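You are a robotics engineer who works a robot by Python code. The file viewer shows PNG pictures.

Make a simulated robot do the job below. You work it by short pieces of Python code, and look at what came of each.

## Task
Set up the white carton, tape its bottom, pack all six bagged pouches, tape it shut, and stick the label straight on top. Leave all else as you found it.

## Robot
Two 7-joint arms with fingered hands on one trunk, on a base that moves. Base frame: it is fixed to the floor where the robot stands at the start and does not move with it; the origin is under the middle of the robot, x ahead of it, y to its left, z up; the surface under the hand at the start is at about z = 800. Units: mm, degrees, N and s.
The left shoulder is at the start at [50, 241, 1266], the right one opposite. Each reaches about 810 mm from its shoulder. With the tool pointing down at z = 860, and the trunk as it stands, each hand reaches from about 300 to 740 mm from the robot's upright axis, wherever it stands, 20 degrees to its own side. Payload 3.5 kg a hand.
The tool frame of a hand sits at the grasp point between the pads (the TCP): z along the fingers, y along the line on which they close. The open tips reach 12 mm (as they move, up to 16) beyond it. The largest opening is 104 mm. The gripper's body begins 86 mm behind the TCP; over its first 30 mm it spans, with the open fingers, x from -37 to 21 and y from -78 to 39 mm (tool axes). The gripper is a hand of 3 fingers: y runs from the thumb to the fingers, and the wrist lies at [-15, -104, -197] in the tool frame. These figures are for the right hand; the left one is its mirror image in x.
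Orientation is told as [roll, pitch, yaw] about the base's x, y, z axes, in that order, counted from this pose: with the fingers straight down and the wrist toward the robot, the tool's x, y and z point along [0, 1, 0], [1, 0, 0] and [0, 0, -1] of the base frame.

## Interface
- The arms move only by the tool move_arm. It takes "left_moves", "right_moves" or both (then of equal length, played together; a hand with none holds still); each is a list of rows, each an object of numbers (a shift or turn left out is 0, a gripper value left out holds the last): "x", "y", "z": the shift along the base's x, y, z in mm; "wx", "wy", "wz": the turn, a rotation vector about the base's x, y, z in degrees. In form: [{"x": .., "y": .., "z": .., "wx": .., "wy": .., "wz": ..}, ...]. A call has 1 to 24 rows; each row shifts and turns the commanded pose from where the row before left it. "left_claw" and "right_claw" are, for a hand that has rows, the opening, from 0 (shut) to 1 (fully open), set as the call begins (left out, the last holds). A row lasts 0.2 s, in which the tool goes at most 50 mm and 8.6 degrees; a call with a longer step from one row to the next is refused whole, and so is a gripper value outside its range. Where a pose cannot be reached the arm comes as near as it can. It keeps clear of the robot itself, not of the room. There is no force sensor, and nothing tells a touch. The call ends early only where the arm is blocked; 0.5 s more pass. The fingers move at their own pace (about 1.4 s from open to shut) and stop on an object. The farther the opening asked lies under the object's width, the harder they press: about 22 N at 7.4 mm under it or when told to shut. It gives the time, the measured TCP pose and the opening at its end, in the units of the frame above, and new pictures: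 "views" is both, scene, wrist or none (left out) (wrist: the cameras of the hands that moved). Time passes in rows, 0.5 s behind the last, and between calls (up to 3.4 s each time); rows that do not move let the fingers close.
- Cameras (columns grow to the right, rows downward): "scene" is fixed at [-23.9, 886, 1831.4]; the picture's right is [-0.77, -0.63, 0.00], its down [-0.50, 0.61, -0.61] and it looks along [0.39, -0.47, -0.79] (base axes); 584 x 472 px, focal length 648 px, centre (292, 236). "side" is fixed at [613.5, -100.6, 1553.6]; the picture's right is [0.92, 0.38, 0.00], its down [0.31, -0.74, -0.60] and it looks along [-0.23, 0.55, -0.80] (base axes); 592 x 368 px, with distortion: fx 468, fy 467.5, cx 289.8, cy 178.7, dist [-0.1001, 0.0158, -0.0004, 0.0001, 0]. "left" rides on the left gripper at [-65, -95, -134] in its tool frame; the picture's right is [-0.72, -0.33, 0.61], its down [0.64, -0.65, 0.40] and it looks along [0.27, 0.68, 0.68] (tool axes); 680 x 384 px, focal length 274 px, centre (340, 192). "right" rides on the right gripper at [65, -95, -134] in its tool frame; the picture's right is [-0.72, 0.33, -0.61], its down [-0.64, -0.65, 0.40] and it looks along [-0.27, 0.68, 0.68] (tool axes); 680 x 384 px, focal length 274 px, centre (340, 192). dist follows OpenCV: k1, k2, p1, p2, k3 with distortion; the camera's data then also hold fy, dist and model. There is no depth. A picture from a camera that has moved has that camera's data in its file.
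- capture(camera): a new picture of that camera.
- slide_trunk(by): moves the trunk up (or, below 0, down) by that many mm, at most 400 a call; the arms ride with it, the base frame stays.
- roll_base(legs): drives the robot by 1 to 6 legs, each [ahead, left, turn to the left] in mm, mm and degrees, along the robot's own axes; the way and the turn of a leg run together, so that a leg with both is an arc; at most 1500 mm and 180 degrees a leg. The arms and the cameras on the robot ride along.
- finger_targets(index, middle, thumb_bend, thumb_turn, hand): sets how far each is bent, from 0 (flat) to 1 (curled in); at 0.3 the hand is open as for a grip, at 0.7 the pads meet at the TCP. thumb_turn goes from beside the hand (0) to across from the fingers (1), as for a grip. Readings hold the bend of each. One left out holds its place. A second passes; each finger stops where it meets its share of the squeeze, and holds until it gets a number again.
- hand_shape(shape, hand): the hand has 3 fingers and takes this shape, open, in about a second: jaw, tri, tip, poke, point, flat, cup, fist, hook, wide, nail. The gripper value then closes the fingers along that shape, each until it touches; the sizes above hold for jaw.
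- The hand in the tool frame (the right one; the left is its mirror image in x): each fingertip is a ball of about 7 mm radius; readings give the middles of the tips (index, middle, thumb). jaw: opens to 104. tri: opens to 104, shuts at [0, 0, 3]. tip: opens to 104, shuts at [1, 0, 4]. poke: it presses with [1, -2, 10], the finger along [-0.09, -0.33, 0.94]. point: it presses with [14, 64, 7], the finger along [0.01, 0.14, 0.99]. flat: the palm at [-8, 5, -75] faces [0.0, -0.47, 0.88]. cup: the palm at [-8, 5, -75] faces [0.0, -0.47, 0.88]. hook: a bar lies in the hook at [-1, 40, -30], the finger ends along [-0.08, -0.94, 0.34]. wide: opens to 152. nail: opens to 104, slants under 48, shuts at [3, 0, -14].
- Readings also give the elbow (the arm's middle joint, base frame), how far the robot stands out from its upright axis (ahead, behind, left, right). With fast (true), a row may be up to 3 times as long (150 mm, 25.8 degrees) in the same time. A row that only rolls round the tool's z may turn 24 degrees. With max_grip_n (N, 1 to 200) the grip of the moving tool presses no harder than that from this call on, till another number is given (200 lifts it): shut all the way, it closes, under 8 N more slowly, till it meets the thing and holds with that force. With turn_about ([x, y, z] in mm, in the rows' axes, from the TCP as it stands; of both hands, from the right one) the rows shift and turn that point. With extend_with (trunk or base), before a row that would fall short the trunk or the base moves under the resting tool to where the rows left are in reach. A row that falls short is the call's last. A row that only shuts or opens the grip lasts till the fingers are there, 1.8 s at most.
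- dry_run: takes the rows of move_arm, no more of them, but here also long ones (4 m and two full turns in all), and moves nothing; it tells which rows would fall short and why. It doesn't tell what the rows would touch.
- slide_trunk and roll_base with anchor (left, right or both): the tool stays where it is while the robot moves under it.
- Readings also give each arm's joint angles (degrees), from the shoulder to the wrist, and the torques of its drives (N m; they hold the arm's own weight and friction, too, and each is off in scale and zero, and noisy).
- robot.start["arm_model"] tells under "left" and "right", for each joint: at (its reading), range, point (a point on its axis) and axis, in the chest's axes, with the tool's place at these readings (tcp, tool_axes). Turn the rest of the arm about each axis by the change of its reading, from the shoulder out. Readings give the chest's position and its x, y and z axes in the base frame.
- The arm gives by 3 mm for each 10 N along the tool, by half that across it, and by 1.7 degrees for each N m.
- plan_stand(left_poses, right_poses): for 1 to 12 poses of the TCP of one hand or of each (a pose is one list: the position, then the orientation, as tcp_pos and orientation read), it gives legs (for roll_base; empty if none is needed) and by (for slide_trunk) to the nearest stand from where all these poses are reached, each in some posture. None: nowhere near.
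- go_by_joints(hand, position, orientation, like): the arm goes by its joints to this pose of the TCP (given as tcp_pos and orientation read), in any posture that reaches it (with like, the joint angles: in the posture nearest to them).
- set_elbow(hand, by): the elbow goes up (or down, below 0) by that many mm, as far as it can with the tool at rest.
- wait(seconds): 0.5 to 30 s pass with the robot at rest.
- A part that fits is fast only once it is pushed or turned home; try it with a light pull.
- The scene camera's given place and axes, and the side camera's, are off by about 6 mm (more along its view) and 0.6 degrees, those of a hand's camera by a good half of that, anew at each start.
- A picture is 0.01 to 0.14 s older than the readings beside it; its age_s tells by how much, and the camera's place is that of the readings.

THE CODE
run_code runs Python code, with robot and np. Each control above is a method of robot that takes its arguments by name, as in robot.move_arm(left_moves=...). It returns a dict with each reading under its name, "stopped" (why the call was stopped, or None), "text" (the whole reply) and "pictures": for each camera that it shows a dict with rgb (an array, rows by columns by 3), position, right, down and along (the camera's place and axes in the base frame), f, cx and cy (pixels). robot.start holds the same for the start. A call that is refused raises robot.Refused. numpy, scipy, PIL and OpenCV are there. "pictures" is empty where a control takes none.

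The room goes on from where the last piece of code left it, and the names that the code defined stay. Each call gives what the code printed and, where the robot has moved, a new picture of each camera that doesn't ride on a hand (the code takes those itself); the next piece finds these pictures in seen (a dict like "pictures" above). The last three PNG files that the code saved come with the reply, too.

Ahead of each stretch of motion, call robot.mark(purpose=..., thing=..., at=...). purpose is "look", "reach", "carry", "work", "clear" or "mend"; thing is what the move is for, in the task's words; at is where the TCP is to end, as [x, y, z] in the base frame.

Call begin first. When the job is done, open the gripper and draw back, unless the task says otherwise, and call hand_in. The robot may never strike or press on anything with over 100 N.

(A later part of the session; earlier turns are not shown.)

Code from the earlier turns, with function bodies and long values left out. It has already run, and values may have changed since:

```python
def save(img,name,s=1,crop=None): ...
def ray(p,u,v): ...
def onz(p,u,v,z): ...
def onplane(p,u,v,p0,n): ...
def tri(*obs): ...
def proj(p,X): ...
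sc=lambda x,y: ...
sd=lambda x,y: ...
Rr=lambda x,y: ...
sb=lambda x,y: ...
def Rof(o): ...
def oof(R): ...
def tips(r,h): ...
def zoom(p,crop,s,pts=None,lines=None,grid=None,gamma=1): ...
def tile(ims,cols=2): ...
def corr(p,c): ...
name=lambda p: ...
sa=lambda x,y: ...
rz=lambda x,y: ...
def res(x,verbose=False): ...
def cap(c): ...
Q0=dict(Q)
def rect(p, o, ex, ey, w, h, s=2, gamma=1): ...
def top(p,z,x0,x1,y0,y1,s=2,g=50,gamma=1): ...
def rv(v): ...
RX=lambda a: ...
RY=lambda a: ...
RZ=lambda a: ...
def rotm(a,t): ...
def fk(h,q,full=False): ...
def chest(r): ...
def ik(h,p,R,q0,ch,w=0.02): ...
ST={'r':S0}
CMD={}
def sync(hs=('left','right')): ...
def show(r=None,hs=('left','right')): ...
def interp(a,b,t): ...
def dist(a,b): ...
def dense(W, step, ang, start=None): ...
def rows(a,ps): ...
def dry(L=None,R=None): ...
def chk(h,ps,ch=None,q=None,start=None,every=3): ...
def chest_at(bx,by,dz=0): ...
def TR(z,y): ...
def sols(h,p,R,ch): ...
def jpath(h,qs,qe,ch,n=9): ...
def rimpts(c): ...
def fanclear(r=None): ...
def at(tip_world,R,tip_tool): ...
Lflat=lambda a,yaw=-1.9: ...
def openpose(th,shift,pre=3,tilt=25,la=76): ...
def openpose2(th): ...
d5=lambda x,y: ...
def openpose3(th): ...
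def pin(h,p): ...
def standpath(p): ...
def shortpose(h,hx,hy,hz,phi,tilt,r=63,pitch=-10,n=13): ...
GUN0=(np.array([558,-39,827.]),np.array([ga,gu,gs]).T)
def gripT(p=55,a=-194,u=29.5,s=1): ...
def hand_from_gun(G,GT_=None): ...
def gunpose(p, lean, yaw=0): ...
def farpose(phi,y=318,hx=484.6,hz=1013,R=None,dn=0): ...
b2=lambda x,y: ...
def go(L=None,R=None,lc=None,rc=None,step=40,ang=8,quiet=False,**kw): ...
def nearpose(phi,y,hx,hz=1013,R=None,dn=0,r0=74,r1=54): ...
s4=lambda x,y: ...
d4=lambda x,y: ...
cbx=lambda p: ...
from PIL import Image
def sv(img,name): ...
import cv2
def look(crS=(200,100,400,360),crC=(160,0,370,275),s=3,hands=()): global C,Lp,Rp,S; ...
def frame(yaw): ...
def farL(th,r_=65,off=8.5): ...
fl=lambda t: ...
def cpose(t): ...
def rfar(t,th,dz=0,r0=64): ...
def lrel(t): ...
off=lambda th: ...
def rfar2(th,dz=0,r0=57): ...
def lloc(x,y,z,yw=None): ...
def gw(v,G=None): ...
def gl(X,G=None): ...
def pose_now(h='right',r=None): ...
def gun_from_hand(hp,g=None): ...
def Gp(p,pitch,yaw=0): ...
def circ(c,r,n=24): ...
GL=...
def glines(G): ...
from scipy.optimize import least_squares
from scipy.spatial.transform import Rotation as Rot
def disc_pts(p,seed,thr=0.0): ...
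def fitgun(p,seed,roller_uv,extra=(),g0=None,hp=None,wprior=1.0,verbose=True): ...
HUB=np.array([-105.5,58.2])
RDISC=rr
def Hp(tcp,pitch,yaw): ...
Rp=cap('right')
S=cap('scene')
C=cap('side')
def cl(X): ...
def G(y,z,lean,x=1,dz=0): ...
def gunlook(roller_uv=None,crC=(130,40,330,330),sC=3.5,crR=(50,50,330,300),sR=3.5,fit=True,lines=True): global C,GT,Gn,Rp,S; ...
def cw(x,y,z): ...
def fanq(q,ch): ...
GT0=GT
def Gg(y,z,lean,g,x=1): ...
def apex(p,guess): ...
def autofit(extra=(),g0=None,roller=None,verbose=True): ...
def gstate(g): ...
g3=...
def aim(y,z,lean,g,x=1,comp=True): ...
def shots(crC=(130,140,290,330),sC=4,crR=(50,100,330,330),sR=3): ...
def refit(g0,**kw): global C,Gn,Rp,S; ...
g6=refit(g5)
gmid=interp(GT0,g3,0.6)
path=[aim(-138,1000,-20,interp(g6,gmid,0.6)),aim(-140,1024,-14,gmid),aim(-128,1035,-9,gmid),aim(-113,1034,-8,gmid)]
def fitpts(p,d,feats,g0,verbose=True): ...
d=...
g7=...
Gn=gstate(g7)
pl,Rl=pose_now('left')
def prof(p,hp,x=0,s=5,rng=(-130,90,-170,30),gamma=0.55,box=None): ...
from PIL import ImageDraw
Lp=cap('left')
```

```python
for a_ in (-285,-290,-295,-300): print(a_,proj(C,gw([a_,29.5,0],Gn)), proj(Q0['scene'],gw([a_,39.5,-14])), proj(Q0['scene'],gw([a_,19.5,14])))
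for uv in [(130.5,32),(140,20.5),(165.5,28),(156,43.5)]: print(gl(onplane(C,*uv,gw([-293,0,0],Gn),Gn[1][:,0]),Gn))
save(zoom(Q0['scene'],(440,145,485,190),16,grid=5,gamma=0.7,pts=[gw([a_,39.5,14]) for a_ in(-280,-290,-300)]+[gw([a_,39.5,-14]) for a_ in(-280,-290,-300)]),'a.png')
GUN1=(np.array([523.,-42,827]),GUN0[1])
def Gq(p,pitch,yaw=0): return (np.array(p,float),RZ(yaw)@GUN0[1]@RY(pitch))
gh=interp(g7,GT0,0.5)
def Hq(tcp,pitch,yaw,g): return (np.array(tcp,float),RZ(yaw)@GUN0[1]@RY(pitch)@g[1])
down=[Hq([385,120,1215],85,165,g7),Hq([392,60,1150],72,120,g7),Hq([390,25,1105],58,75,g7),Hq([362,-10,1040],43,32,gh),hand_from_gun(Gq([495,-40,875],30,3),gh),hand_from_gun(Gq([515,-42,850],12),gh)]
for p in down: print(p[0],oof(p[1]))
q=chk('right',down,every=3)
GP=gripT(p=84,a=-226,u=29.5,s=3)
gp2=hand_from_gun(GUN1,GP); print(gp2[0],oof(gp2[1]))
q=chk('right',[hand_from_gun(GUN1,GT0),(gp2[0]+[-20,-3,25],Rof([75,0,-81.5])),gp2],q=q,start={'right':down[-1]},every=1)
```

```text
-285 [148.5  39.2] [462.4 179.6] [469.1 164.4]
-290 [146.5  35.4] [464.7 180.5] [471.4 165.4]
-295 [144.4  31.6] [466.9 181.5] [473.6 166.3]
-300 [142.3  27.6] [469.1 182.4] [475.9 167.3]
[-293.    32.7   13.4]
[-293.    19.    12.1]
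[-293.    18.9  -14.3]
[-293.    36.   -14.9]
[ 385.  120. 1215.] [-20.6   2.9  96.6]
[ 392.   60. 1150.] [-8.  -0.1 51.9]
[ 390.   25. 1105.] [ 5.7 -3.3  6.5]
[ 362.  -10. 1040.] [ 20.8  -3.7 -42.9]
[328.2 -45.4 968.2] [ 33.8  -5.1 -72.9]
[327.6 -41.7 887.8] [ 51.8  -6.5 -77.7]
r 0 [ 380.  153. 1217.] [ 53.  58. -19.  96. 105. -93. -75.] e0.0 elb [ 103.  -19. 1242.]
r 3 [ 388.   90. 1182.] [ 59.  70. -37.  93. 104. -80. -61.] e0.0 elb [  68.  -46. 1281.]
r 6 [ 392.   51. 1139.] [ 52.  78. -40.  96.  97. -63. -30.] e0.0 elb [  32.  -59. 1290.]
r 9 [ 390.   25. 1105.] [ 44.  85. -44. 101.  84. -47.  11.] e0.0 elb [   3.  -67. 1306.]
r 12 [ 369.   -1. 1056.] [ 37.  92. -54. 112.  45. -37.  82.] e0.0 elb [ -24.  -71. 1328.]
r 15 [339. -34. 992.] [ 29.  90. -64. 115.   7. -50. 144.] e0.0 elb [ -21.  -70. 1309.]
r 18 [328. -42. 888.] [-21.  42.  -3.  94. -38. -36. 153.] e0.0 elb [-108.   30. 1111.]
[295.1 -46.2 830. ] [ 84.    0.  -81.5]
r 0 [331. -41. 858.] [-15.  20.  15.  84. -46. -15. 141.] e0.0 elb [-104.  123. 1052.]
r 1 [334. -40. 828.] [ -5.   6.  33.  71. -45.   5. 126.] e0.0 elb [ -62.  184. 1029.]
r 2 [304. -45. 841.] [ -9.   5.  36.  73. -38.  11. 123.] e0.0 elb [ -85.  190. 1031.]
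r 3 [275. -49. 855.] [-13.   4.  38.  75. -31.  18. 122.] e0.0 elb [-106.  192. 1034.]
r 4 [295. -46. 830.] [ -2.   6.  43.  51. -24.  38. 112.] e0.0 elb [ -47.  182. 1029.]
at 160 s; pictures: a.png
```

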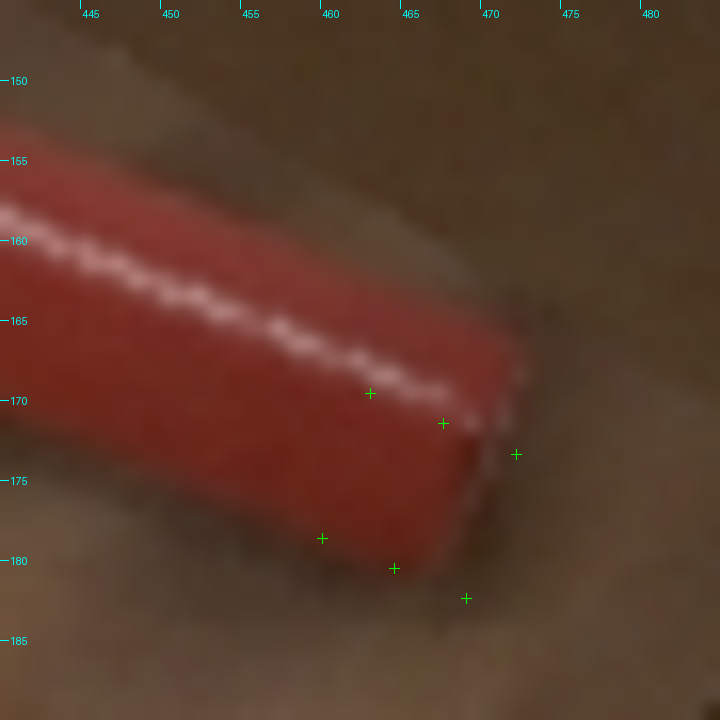

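```python
down[0]=Hq([383,125,1226],85,167,g7)
robot.mark(purpose='mend',thing='tape gun',at=[334,-40,828])
ok=go(R=down[:3],step=45,ang=8.3,quiet=True); print(fanclear())
if ok and fanclear()>100: go(R=down[3:5],step=40,ang=8.3); print(fanclear())
Rp=cap('right');C=cap('side');S=cap('scene'); print(ST['r']['right_fingertips'])
try:
    g8,ro=autofit(g0=gh)
except Exception as e: print(e); g8=gh
Gn=gun_from_hand(pose_now(),g8); print(Gn[0],Rot.from_matrix(GUN0[1].T@Gn[1]).as_euler('xyz',degrees=True))
save(zoom(Rp,(0,100,500,384),2.5,grid=50,gamma=0.8,lines=glines(Gn)),'b.png')
save(zoom(S,(330,20,520,200),5,grid=10,gamma=0.8,lines=glines(Gn)),'c.png')
```

```text
224
t 165.7 stopped: None base [-84.1, 471.2, 0.2] chest [-64.8, 471.6, 1328.0]
  right [328.5 -42.9 964.4] [33.5, -5.2, -73.2] gap 13.3 bend [0.67, 0.65, 0.62, 1.0] err [ 0.3  2.5 -3.8] [-0.2  0.2 -0.3] 
    q [-18.3, 37.9, 15.9, 113.4, 2.4, -59.0, 94.9] tq [5.6, 6.98, 4.47, 5.76, -0.78, 1.18, 0.26] elb [-102.7, 38.3, 1099.0]
211
[[5.1, 12.2, 4.4], [-10.4, 14.8, 4.7], [-0.7, -18.8, 3.4]]
grip [-188.4   28.4   -2.7] rot vs p55 (a,u,s) [ 3.7 -9.8 -0.6] rms 0.3 last [-0.  -0.5  1.9  0.5  0.2 -0.4  0.3 -0.  -0.1]
[495.3 -29.7 873.3] [-9.7 31.2  5.5]
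at 166 s; pictures: scene, side, b.png, c.png
```

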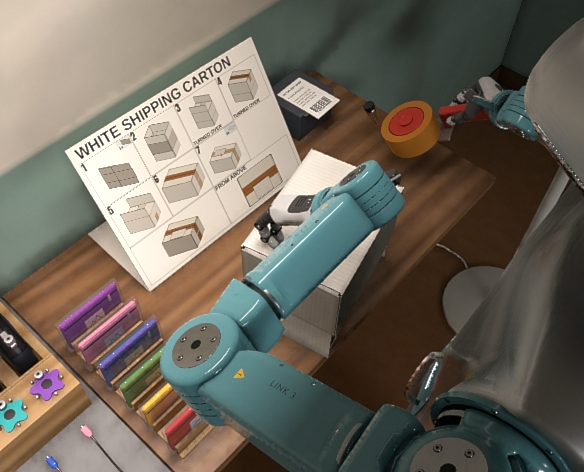

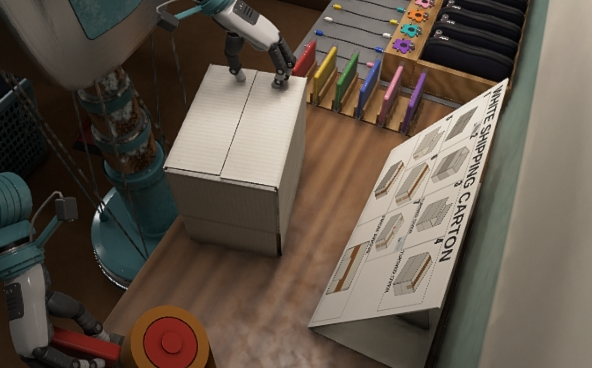

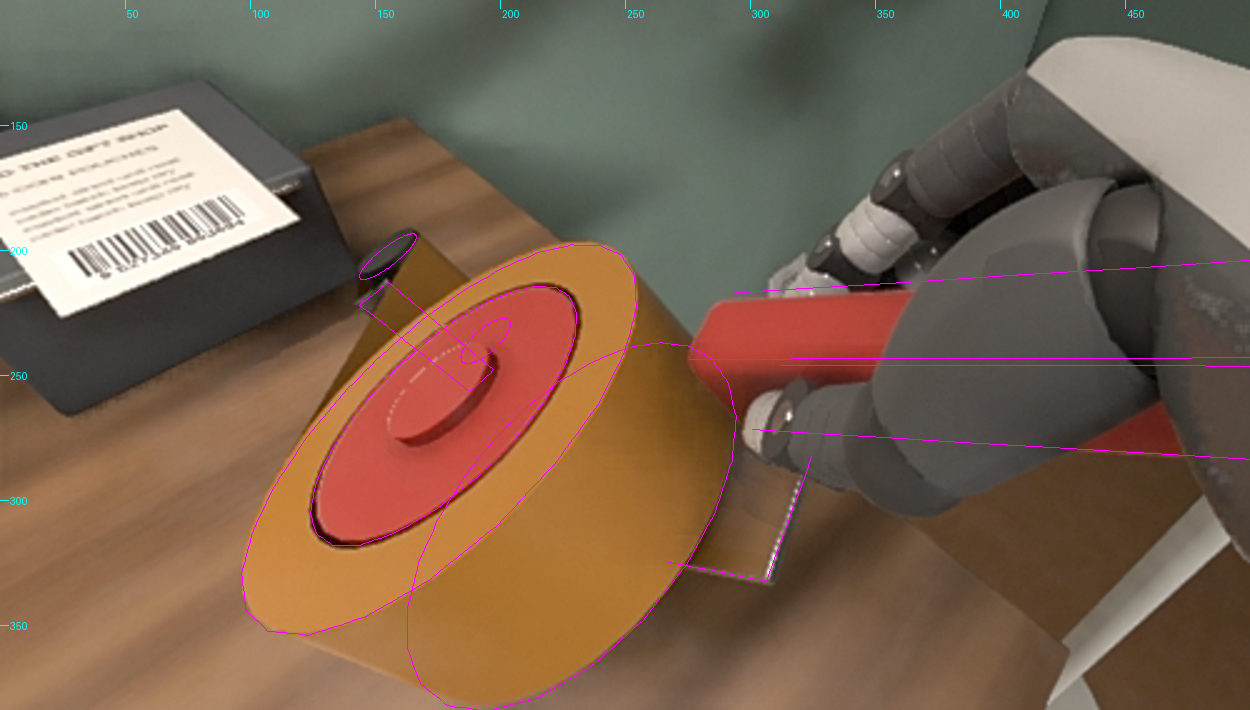

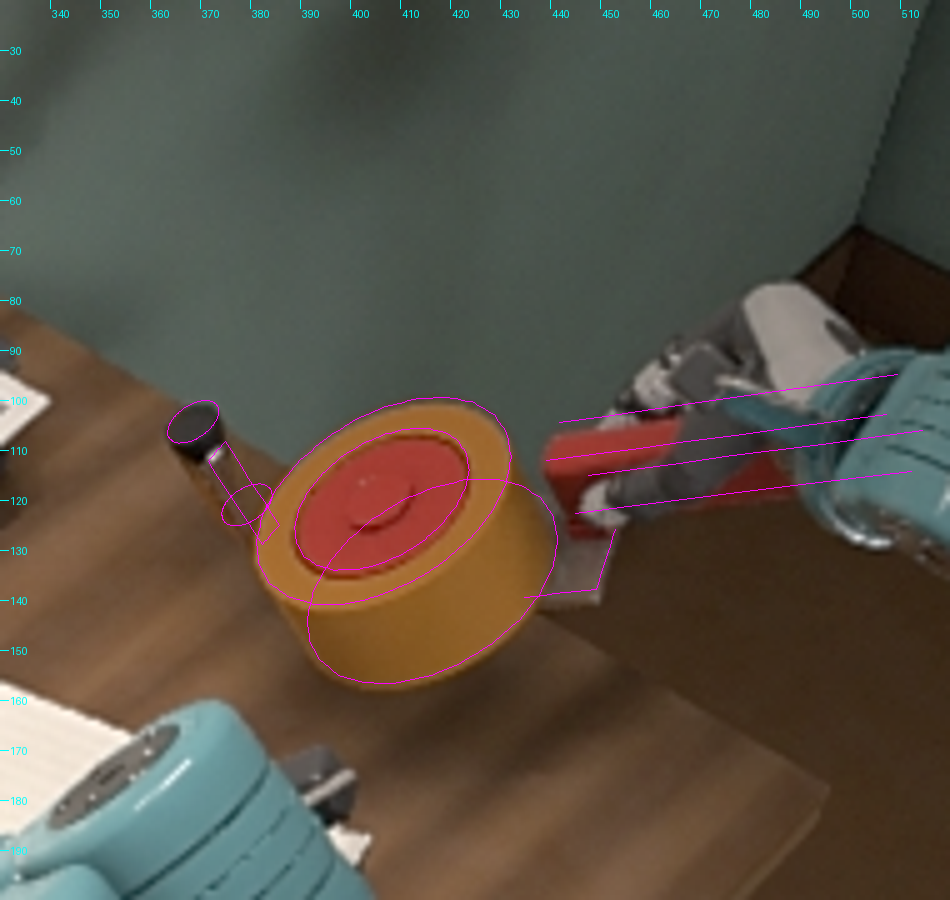

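```python
up=lambda P,dz:(P[0]+[0,0,dz],P[1])
path=[up(hand_from_gun(Gq([511,-38,850],16,2),g8),3),up(hand_from_gun(Gq([520,-42,833],4),g8),3),up(hand_from_gun(GUN1,g8),2)]
ok=go(R=path,step=25,ang=7)
Rp=cap('right');C=cap('side');S=cap('scene')
g9,ro=autofit(g0=g8); Gn=gun_from_hand(pose_now(),g9); print(Gn[0],Rot.from_matrix(GUN0[1].T@Gn[1]).as_euler('xyz',degrees=True))
save(zoom(Rp,(0,100,500,384),2.5,grid=50,gamma=0.8,lines=glines(Gn)),'b.png')
save(zoom(S,(330,60,520,220),5,grid=10,gamma=0.8,lines=glines(Gn)),'c.png')
```

```text
t 167.6 stopped: None base [-84.1, 471.2, 0.2] chest [-65.7, 472.8, 1329.0]
  right [333.  -40.9 827.5] [65.2, 3.6, -82.1] gap 13.8 bend [0.66, 0.65, 0.62, 1.0] err [0.5 0.9 1.2] [-0.1 -0.5 -0.3] 
    q [-7.5, 10.4, 26.7, 71.9, -14.6, 0.2, 106.9] tq [3.58, 3.42, 1.22, 4.1, 0.08, 0.37, -0.01] elb [-72.0, 163.0, 1031.5]
grip [-188.5   24.6   -1.7] rot vs p55 (a,u,s) [ 2.  -9.9  3.5] rms 6.43 last [-47.2 -29.4  -2.1   0.8  -0.    0.3  -0.1  -0.    0.1]
[522.8 -51.7 828.7] [ 1.9 -0.1 -4.3]
at 168 s; pictures: scene, side, b.png, c.png
```

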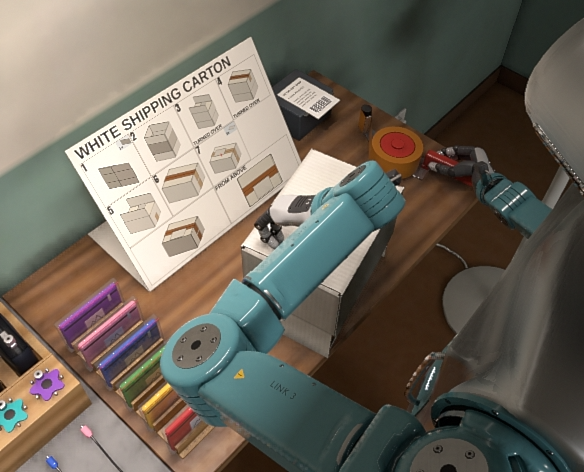

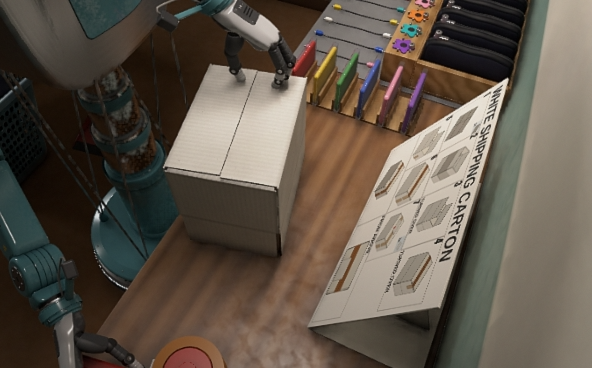

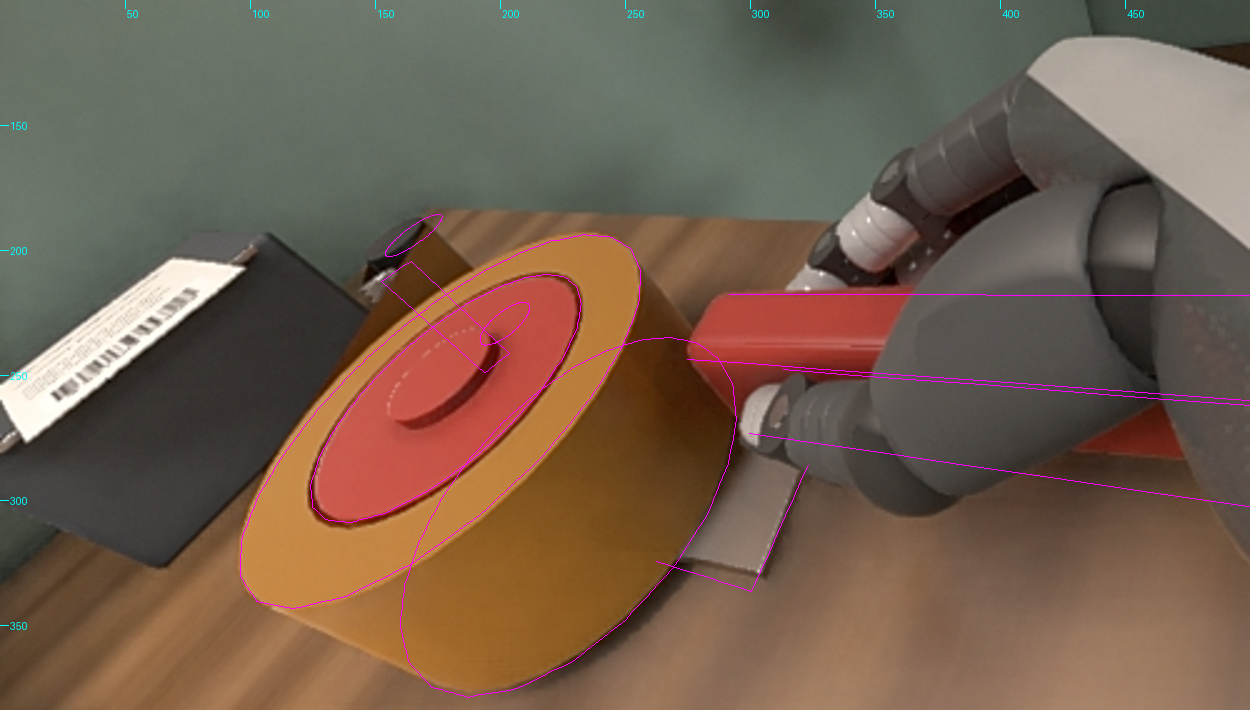

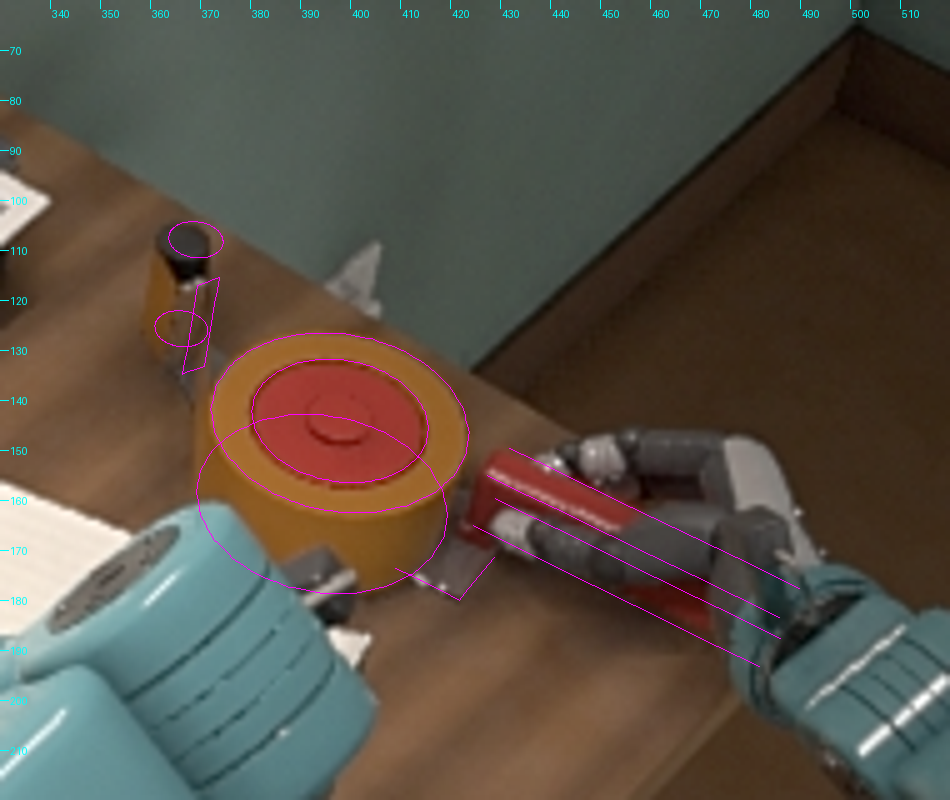

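```python
def planar(feats,G0):
    def mk(x): return (np.array([x[0],x[1],827.]),RZ(x[2])@GUN0[1])
    s=least_squares(lambda x:np.ravel([proj(p,gw(v,mk(x)))-np.array(uv) for p,v,uv in feats]),[G0[0][0],G0[0][1],0]); print(s.x,s.fun.round(1)); return mk(s.x)
G1=planar([(Rp,[0,0,27],(159.5,195.5)),(S,[0,0,27],(366.5,107.7)),(Rp,[-180.6,71,-26],(304,329)),(S,[-105.5,58.2,28],(398,143.3)),(Rp,[-105.5,58.2,28.5],(176,248)),(S,[-180.6,71,-26],(420,179.5))],GUN1)
pR,RR=CMD['right']
path=[(pR,RR),(pR+[0,0,1],RR),hand_from_gun(G1,gripT(65,-195,29.5,4)),hand_from_gun(G1,gripT(68,-232,29.5,6)),hand_from_gun(G1,gripT(77,-237,29.5,5)),hand_from_gun(G1,gripT(86,-234,29.5,4))]
dry(R=path)
```

```text
[528.9 -49.6  -2.4] [ 2.3  1.9 -0.5  0.3 -1.3 -0.9 -1.8 -0.5  1.8  2.2  1.2 -0.6]
every row is in reach
right fingertips at the last pose, as now bent (base frame): [[299.0, -56.0, 835.0], [298.0, -58.0, 818.0], [294.0, -26.0, 830.0]]
at 168 s; pictures: scene, side
```

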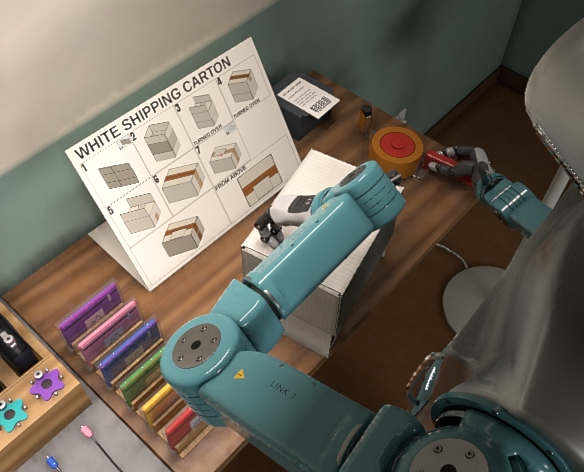

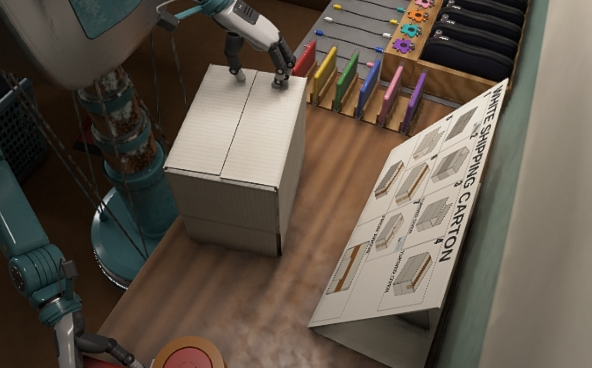

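```python
G1=(np.array([524.5,-48,827]),RZ(-2.2)@GUN0[1])
path=[(pR,RR),(pR+[0,0,1],RR),hand_from_gun(G1,gripT(65,-197,29.5,4)),hand_from_gun(G1,gripT(68,-232,29.5,6)),hand_from_gun(G1,gripT(77,-237,29.5,6)),hand_from_gun(G1,gripT(86,-235,29.5,6))]
robot.mark(purpose='mend',thing='tape gun',at=[float(x) for x in path[-1][0]])
go(R=path,rc=0.45,step=20,ang=7)
Rp=cap('right');C=cap('side');S=cap('scene')
save(zoom(Rp,(0,100,560,384),2.3,grid=20,gamma=0.8,lines=glines(G1)),'b.png')
save(zoom(S,(340,80,530,240),5,grid=10,gamma=0.8),'c.png')
save(zoom(C,(0,250,260,368),4,grid=10,gamma=0.7,lines=glines(G1)),'a.png')
```

```text
t 171.6 stopped: None base [-84.1, 471.2, 0.2] chest [-65.3, 471.5, 1328.9]
  right [288.3 -43.7 828.8] [86.0, 0.2, -84.2] gap 46.2 bend [0.52, 0.52, 0.51, 1.0] err [ 0.6  0.8 -4.2] [ 0.2  0.  -0.5] 
    q [-2.9, 5.6, 39.5, 50.6, -13.2, 38.9, 105.8] tq [3.33, 4.55, 0.71, 3.83, 0.19, 0.94, -0.03] elb [-52.7, 181.3, 1031.4]
at 172 s; pictures: scene, side, b.png, c.png, a.png
```

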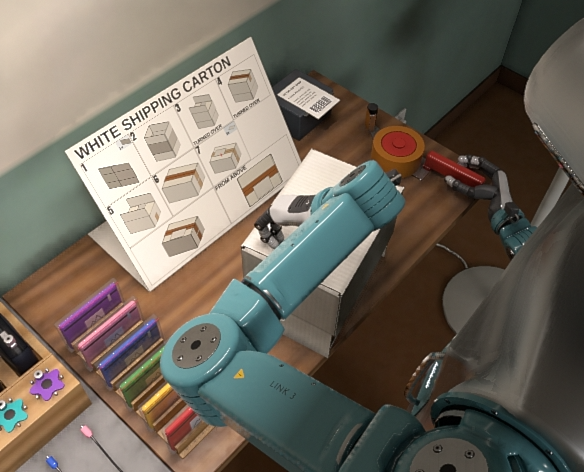

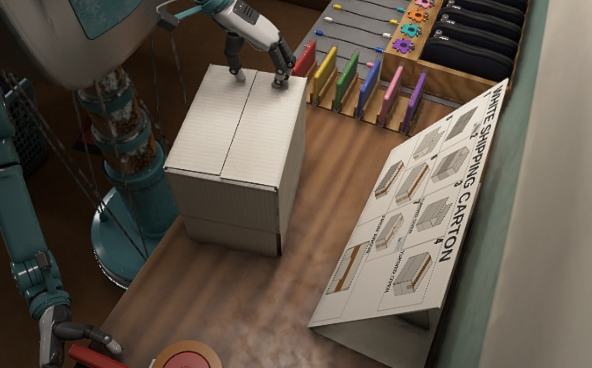

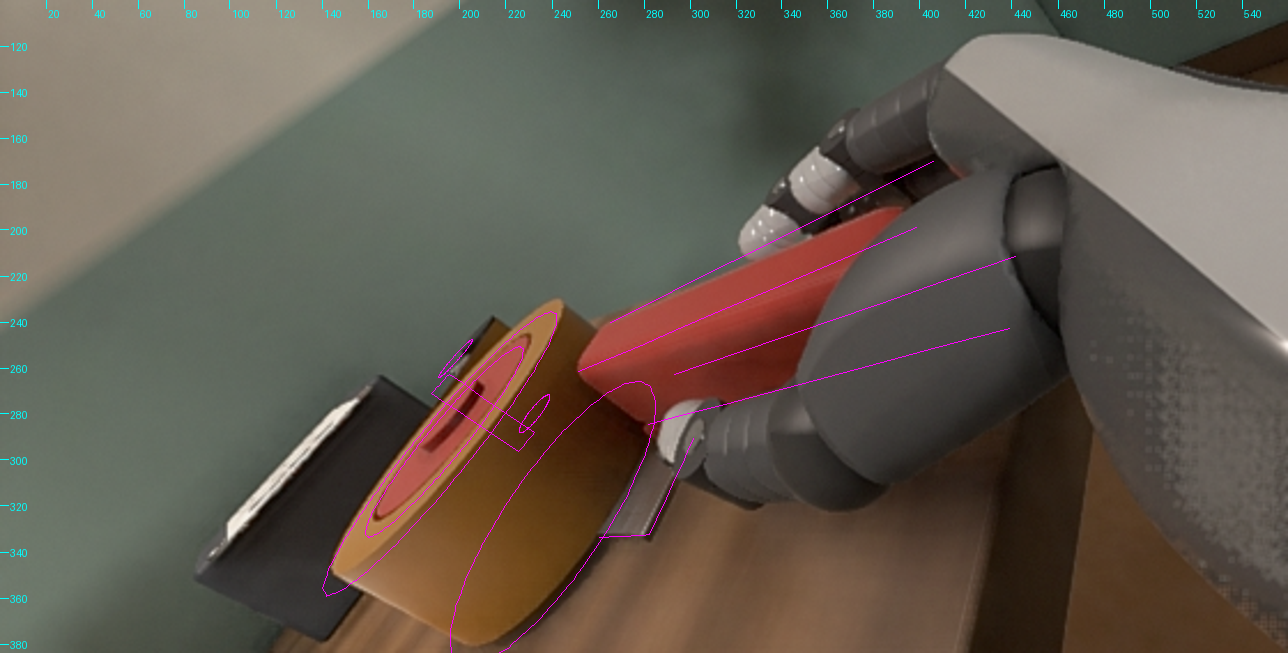

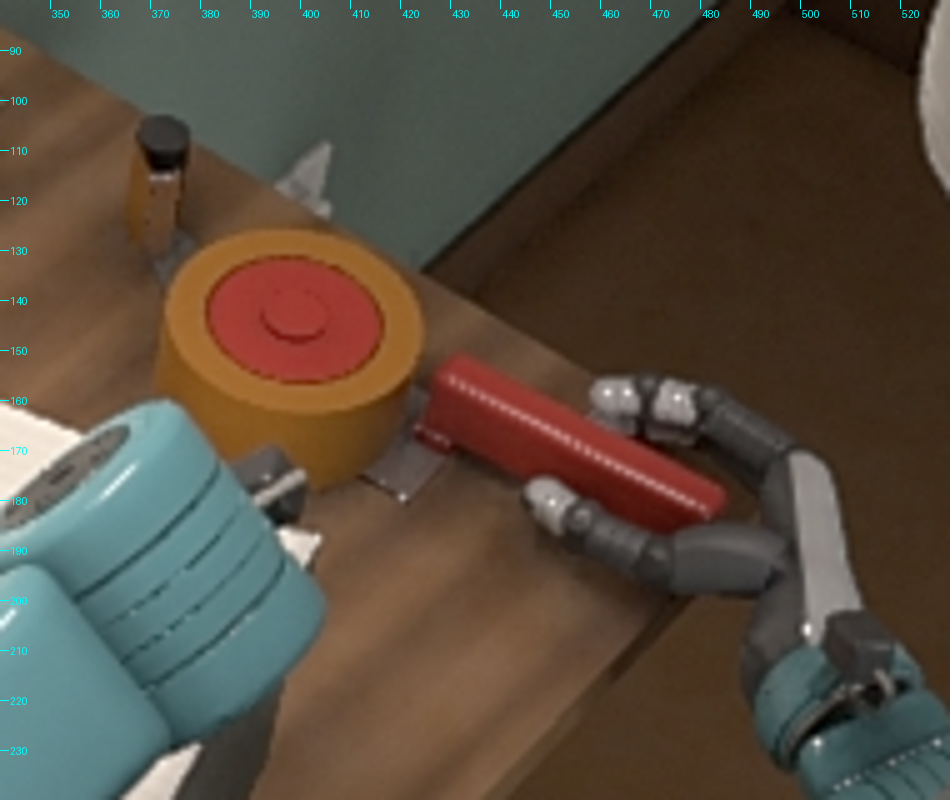

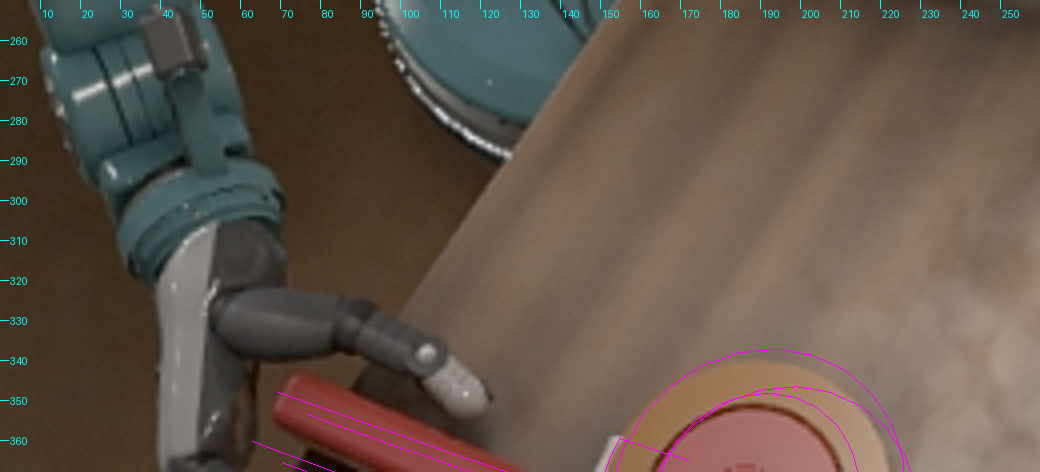

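```python
G1=planar([(S,[0,0,27],(372.5,106.7)),(S,[-105.5,58.2,28],(398.7,142.6)),(S,[-180.6,71,-26],(420.5,180)),(Rp,[-180.6,71,-26],(282,335)),(Rp,[-105.5,58.2,28.5],(195,279)),(C,[-294,37,13],(73,344)),(C,[-105.5,58.2+37,24.5],(188,351))],G1)
hp=pose_now()
print('end in tool',[ (hp[1].T@(gw([-295,u,s_],G1)-hp[0])) for u in (20.5,38.5) for s_ in (-14,14)])
print('tcp in gun',gl(hp[0],G1), Rot.from_matrix((G1[1].T@hp[1])@gripT(86)[1].T).as_rotvec(degrees=True))
GL=GL[:7]+[[[-168,29.5+du,ds],[-295,29.5+du,ds]] for du in (-9,9) for ds in (-14,14)]
save(zoom(Rp,(0,100,560,384),2.3,grid=20,gamma=0.8,lines=glines(G1)),'b.png')
save(zoom(S,(340,80,530,240),5,grid=10,gamma=0.8,lines=glines(G1),pts=list(tips(ST['r'],'right'))),'c.png')
save(zoom(C,(0,250,260,368),4,grid=10,gamma=0.7,lines=glines(G1),pts=list(tips(ST['r'],'right'))+[hp[0]+hp[1]@np.array([-8,5,-75.])]),'a.png')
```

```text
[516.4 -60.6  -6.4] [ 1.1  1.2  1.9  1.4  3.5  1.4  2.3 -0.2  1.6  1.7  0.1  0.1  8.8  0.8]
end in tool [array([-20.5,   0.2, -66.5]), array([  7.4,   0.1, -68.5]), array([-20.5, -17.8, -65.3]), array([  7.5, -17.9, -67.3])]
tcp in gun [-227.4   25.1    1.8] [0.2 0.  3.7]
at 172 s; pictures: b.png, c.png, a.png
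```

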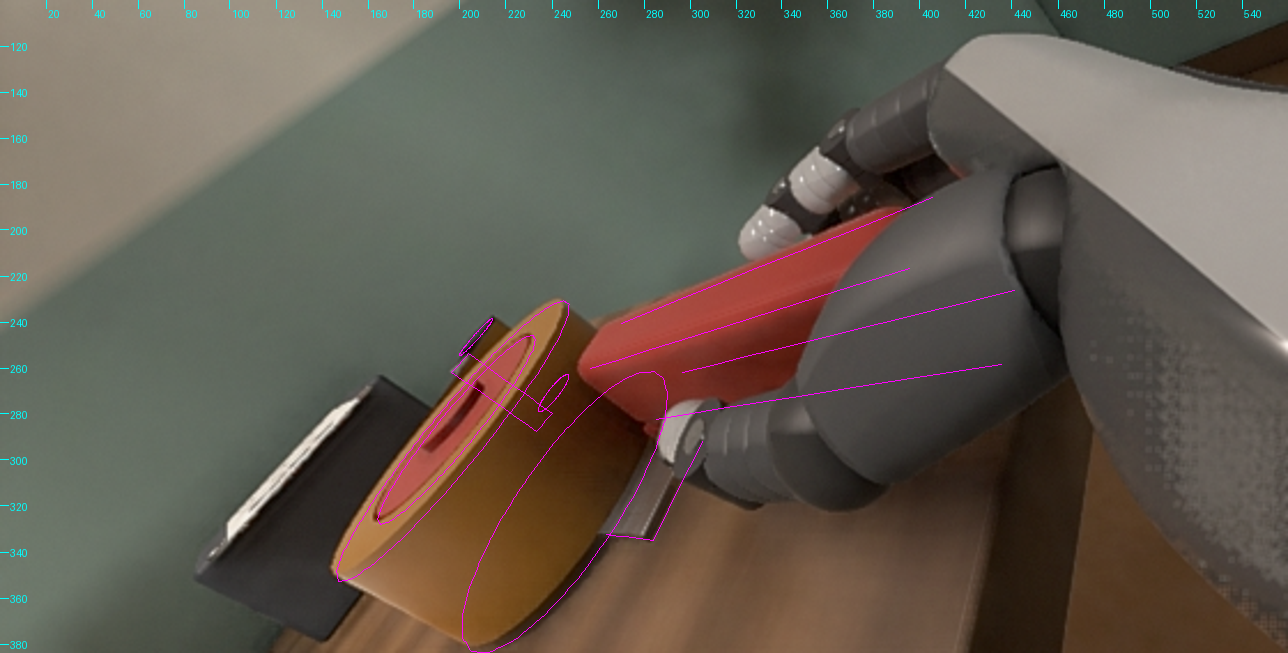

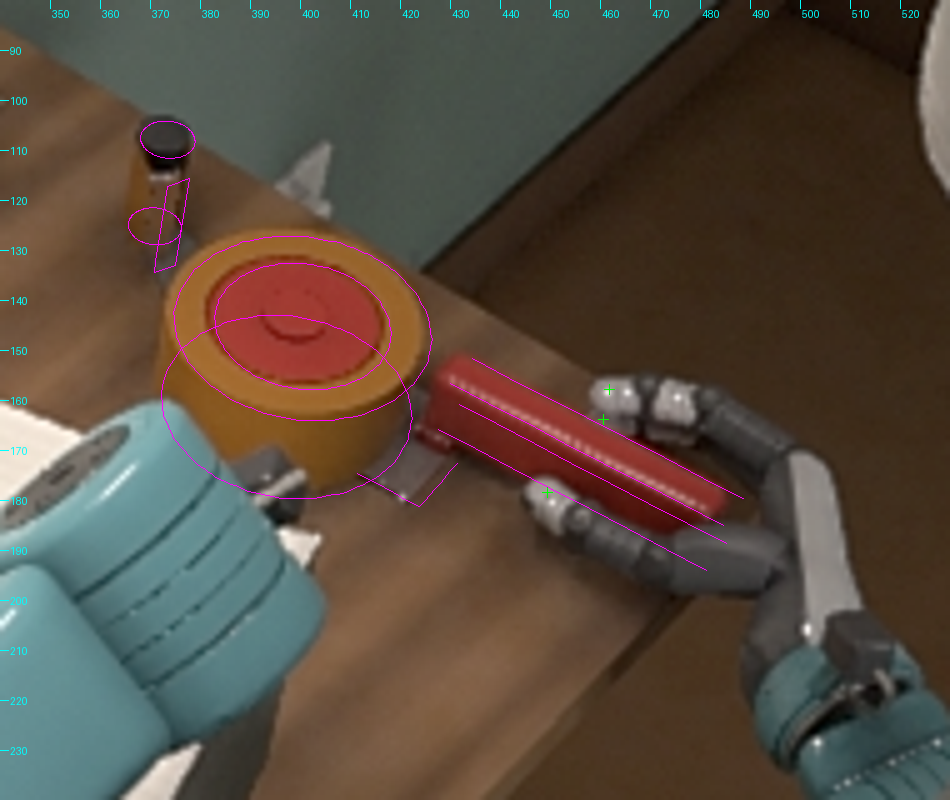

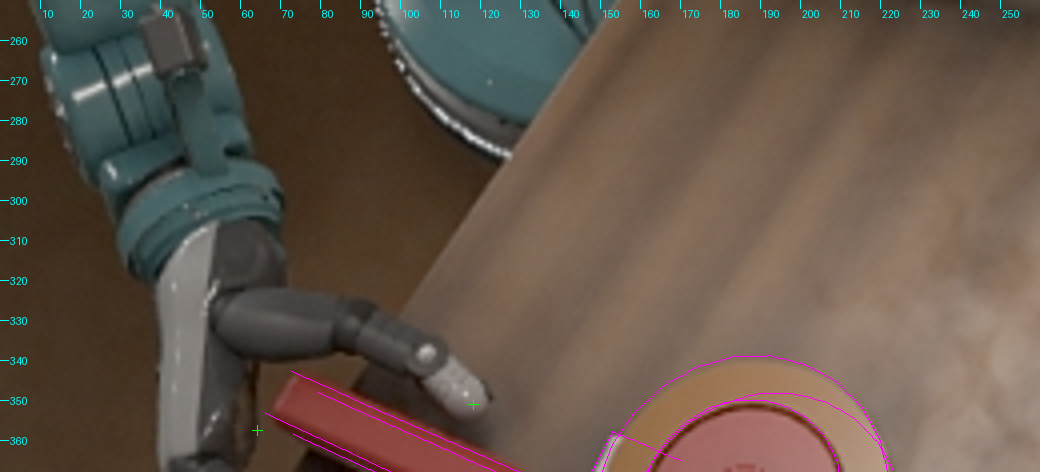

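```python
G1=planar([(S,[0,0,27],(372.5,106.7)),(S,[-105.5,58.2,28],(398.7,142.6)),(S,[-180.6,71,-26],(420.5,180)),(Rp,[-180.6,71,-26],(282,335)),(Rp,[-105.5,58.2,28.5],(195,279)),(C,[-294,37,13],(73,344))],G1)
GP=gripT(88,-220.5,29.5,3.5)
tg=hand_from_gun(G1,GP); print(tg[0],oof(tg[1]))
go(R=[(tg[0]+[-0.5,-0.8,3.5],tg[1])],step=6,ang=3)
print(gl(pose_now()[0],G1))
ST['r']=robot.move_arm(right_moves=[{}],right_claw=0.0); show(hs=('right',)); print(ST['r']['right_fingertips'])
Rp=cap('right');C=cap('side');S=cap('scene')
save(zoom(Rp,(0,100,560,384),2.3,grid=20,gamma=0.8,lines=glines(G1)),'b.png')
save(zoom(S,(340,80,530,240),5,grid=10,gamma=0.7),'c.png')
save(zoom(C,(20,280,160,368),7,grid=10,gamma=0.6),'a.png')
```

```text
[519.6 -62.   -6.9] [ 0.3  0.2  0.6  0.4  2.   0.5 -0.4 -0.6  1.   1.3  2.2  0.4]
[298.3 -38.7 830.5] [ 88.    0.  -88.4]
t 172.9 stopped: None base [-84.1, 471.2, 0.2] chest [-65.4, 471.5, 1328.9]
  right [298.3 -38.4 831.9] [88.2, -0.1, -88.8] gap 46.2 bend [0.52, 0.52, 0.51, 1.0] err [ 0.5  1.1 -2.1] [-0.1 -0.2 -0.4] 
    q [1.0, 2.3, 43.3, 48.8, -11.5, 40.5, 100.3] tq [4.35, 3.59, -0.61, 4.12, -0.12, 0.9, -0.04] elb [-32.0, 199.9, 1025.0]
[-220.5   29.8    4.9]
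t 175.0 stopped: None base [-84.1, 471.2, 0.2] chest [-65.3, 471.5, 1328.9]
  right [298.8 -38.3 832.3] [88.2, -0.1, -88.8] gap 15.8 bend [0.66, 0.65, 0.62, 1.0] err [ 1.   1.2 -1.7] [-0.1 -0.2 -0.4] 
    q [1.0, 2.2, 43.3, 49.0, -11.5, 40.4, 100.3] tq [3.12, 3.22, -0.03, 4.44, 0.14, 0.93, 0.07] elb [-32.0, 199.9, 1025.0]
[[4.4, 13.1, 3.8], [-9.9, 13.7, 4.3], [-0.5, -17.9, 2.9]]
at 175 s; pictures: scene, side, b.png, c.png, a.png
```

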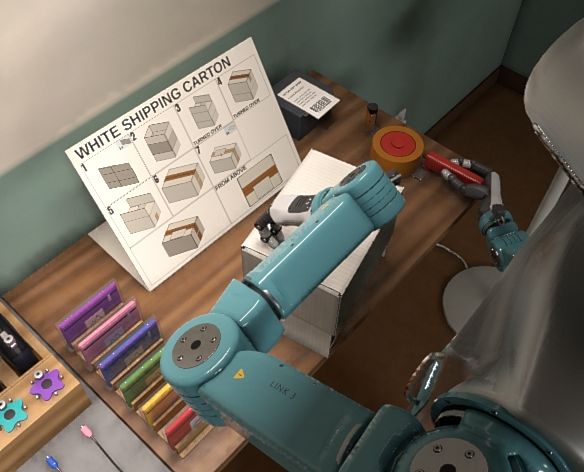

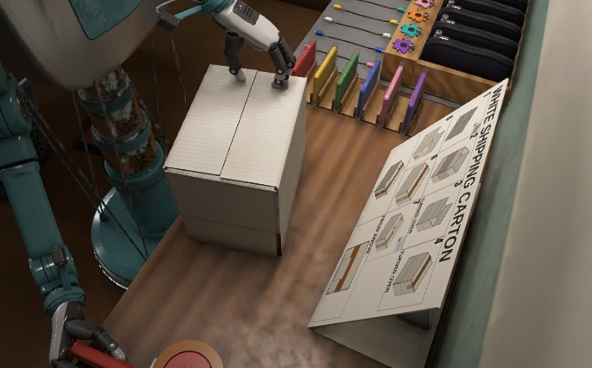

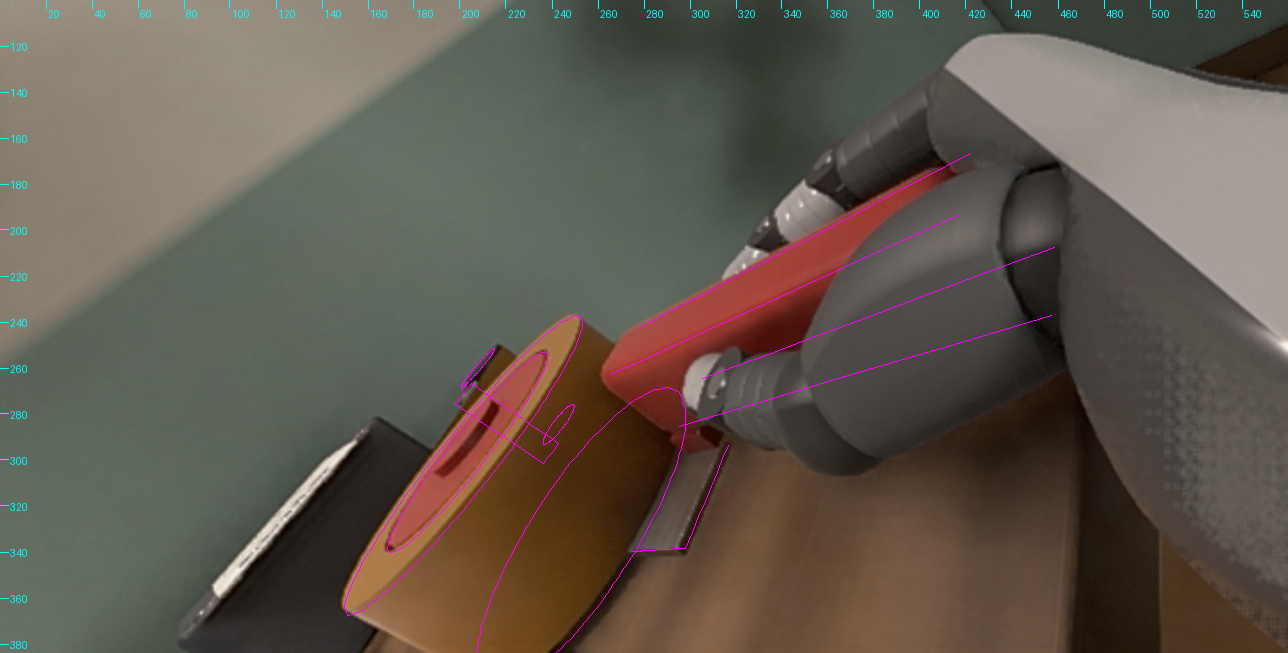

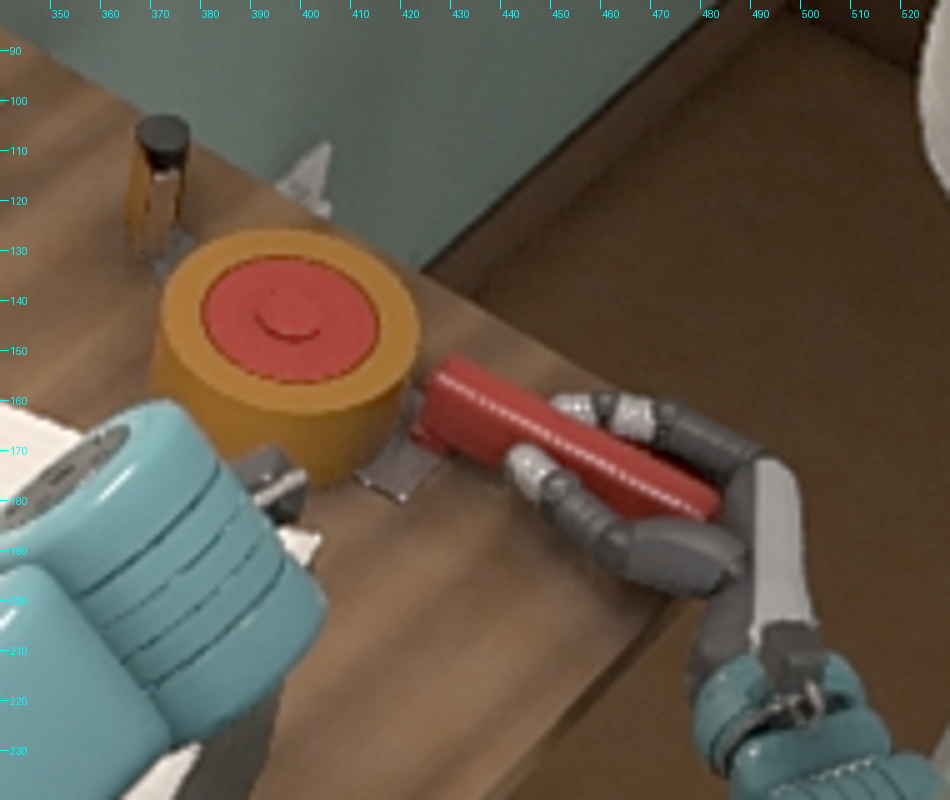

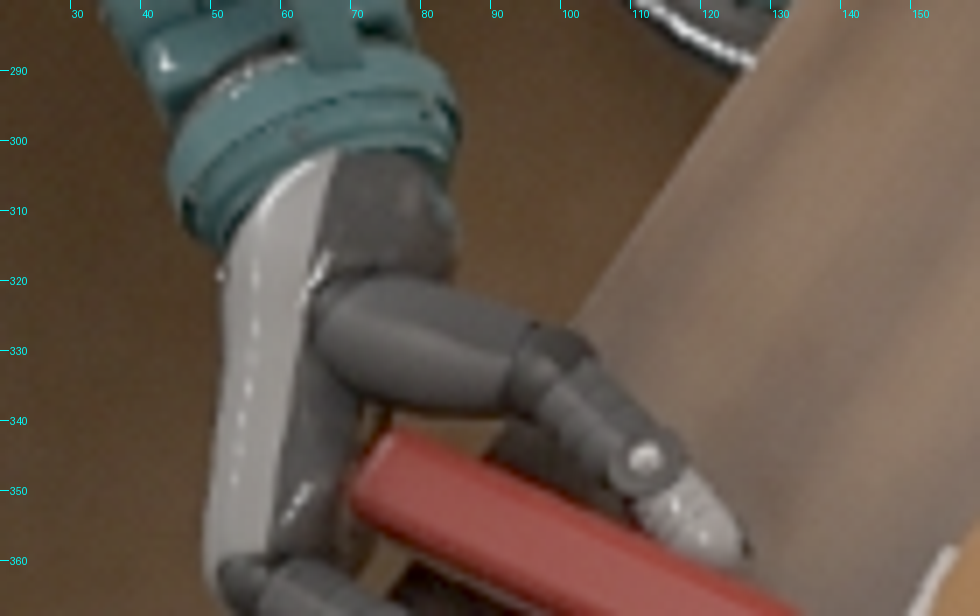

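```python
G1=planar([(S,[0,0,27],(372.5,106.7)),(S,[-105.5,58.2,28],(397.8,142.8)),(S,[-180.6,71,-26],(420,180)),(Rp,[-180.6,71,-26],(298,340)),(Rp,[-105.5,58.2,28.5],(201,289)),(Rp,[0,0,27],(209,259))],G1)
hp=pose_now(); GT=(G1[1].T@(hp[0]-G1[0]),G1[1].T@hp[1]); GTP=GT; G1_pick=G1; HP_pick2=hp; print(GT[0],Rot.from_matrix(GT[1]@gripT(90)[1].T).as_rotvec(degrees=True))
def stand(th,G1=G1,yaw=0,dz=0):
    t=np.radians(th); R=RZ(yaw)@G1[1]@RY(th)
    low=G1[0]+G1[1]@np.array([0,0,-24.]); low[2]=800+max(3*np.cos(t),12*np.sin(t))+dz
    return (low+R@np.array([0,0,24.]),R)
upw=[hand_from_gun(stand(t,dz=2)) for t in (8,16,24,32,40,48,56,64,72)]
def Hq(tcp,pitch,yaw,g): return (np.array(tcp,float),RZ(yaw)@GUN0[1]@RY(pitch)@g[1])
sw=[hand_from_gun(stand(79,yaw=3,dz=14)),Hq([445,-5,1110],86,45,GT),Hq([415,45,1150],90,110,GT),Gg(-165,958,-12,GT)]
for p in sw: print(p[0],oof(p[1]),gun_from_hand(p)[0])
q=chk('right',upw+sw,every=3)
dry(R=upw); 
```

```text
[520.1 -63.7  -7.6] [ 0.5 -0.3  1.1 -0.1  1.8  0.4 -1.5 -0.6  0.3  0.9 -0.3 -0.1]
[-220.9   28.8    5.3] [-0.1  1.8  0.3]
[ 504.8  -35.8 1048.2] [  9.2   0.3 -85.9] [543.6 -62.1 830.4]
[ 445.   -5. 1110.] [  2.2   0.3 -36.4] [474.2 -14.  889.3]
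[ 415.   45. 1150.] [-1.8  0.3 28.6] [442.9  54.1 929.1]
[ 381.8  115.2 1168. ] [ -1.8 -11.7 101.2] [372.7 189.  958. ]
r 0 [305. -38. 865.] [ -7.  -2.  39.  74. -11.  18.  99.] e0.0 elb [ -74.  222. 1026.]
r 3 [348. -38. 950.] [ -8.   6.  28. 107. -12. -39.  94.] e0.0 elb [ -77.  186. 1030.]
r 6 [ 420.  -36. 1011.] [ 18.  16.  17. 101. -15. -80.  80.] e0.0 elb [  55.  137. 1058.]
r 9 [ 505.  -36. 1048.] [ 53.  15.  10.  60. -29. -89.  66.] e0.0 elb [ 195.  146. 1164.]
r 12 [ 460.  -13. 1095.] [ 43.  15.  19.  89. -13. -96.  21.] e0.0 elb [ 163.  142. 1126.]
r 15 [ 433.   15. 1126.] [  38.   30.   14.   97.   25. -100.   -1.] e0.0 elb [ 126.   73. 1135.]
r 18 [ 415.   45. 1150.] [ 41.  54.  -6.  92.  70. -89. -20.] e0.0 elb [  88.  -12. 1205.]
r 21 [ 395.   87. 1161.] [ 57.  58. -27.  75. 104. -94. -61.] e0.0 elb [ 108.  -18. 1248.]
r 23 [ 382.  115. 1168.] [  76.   55.  -55.   61.  121. -104.  -88.] e0.0 elb [ 144.   -2. 1287.]
every row is in reach
right fingertips at the last pose, as now bent (base frame): [[486.0, -47.0, 1028.0], [471.0, -49.0, 1024.0], [480.0, -16.0, 1028.0]]
at 175 s; pictures: scene, side
```

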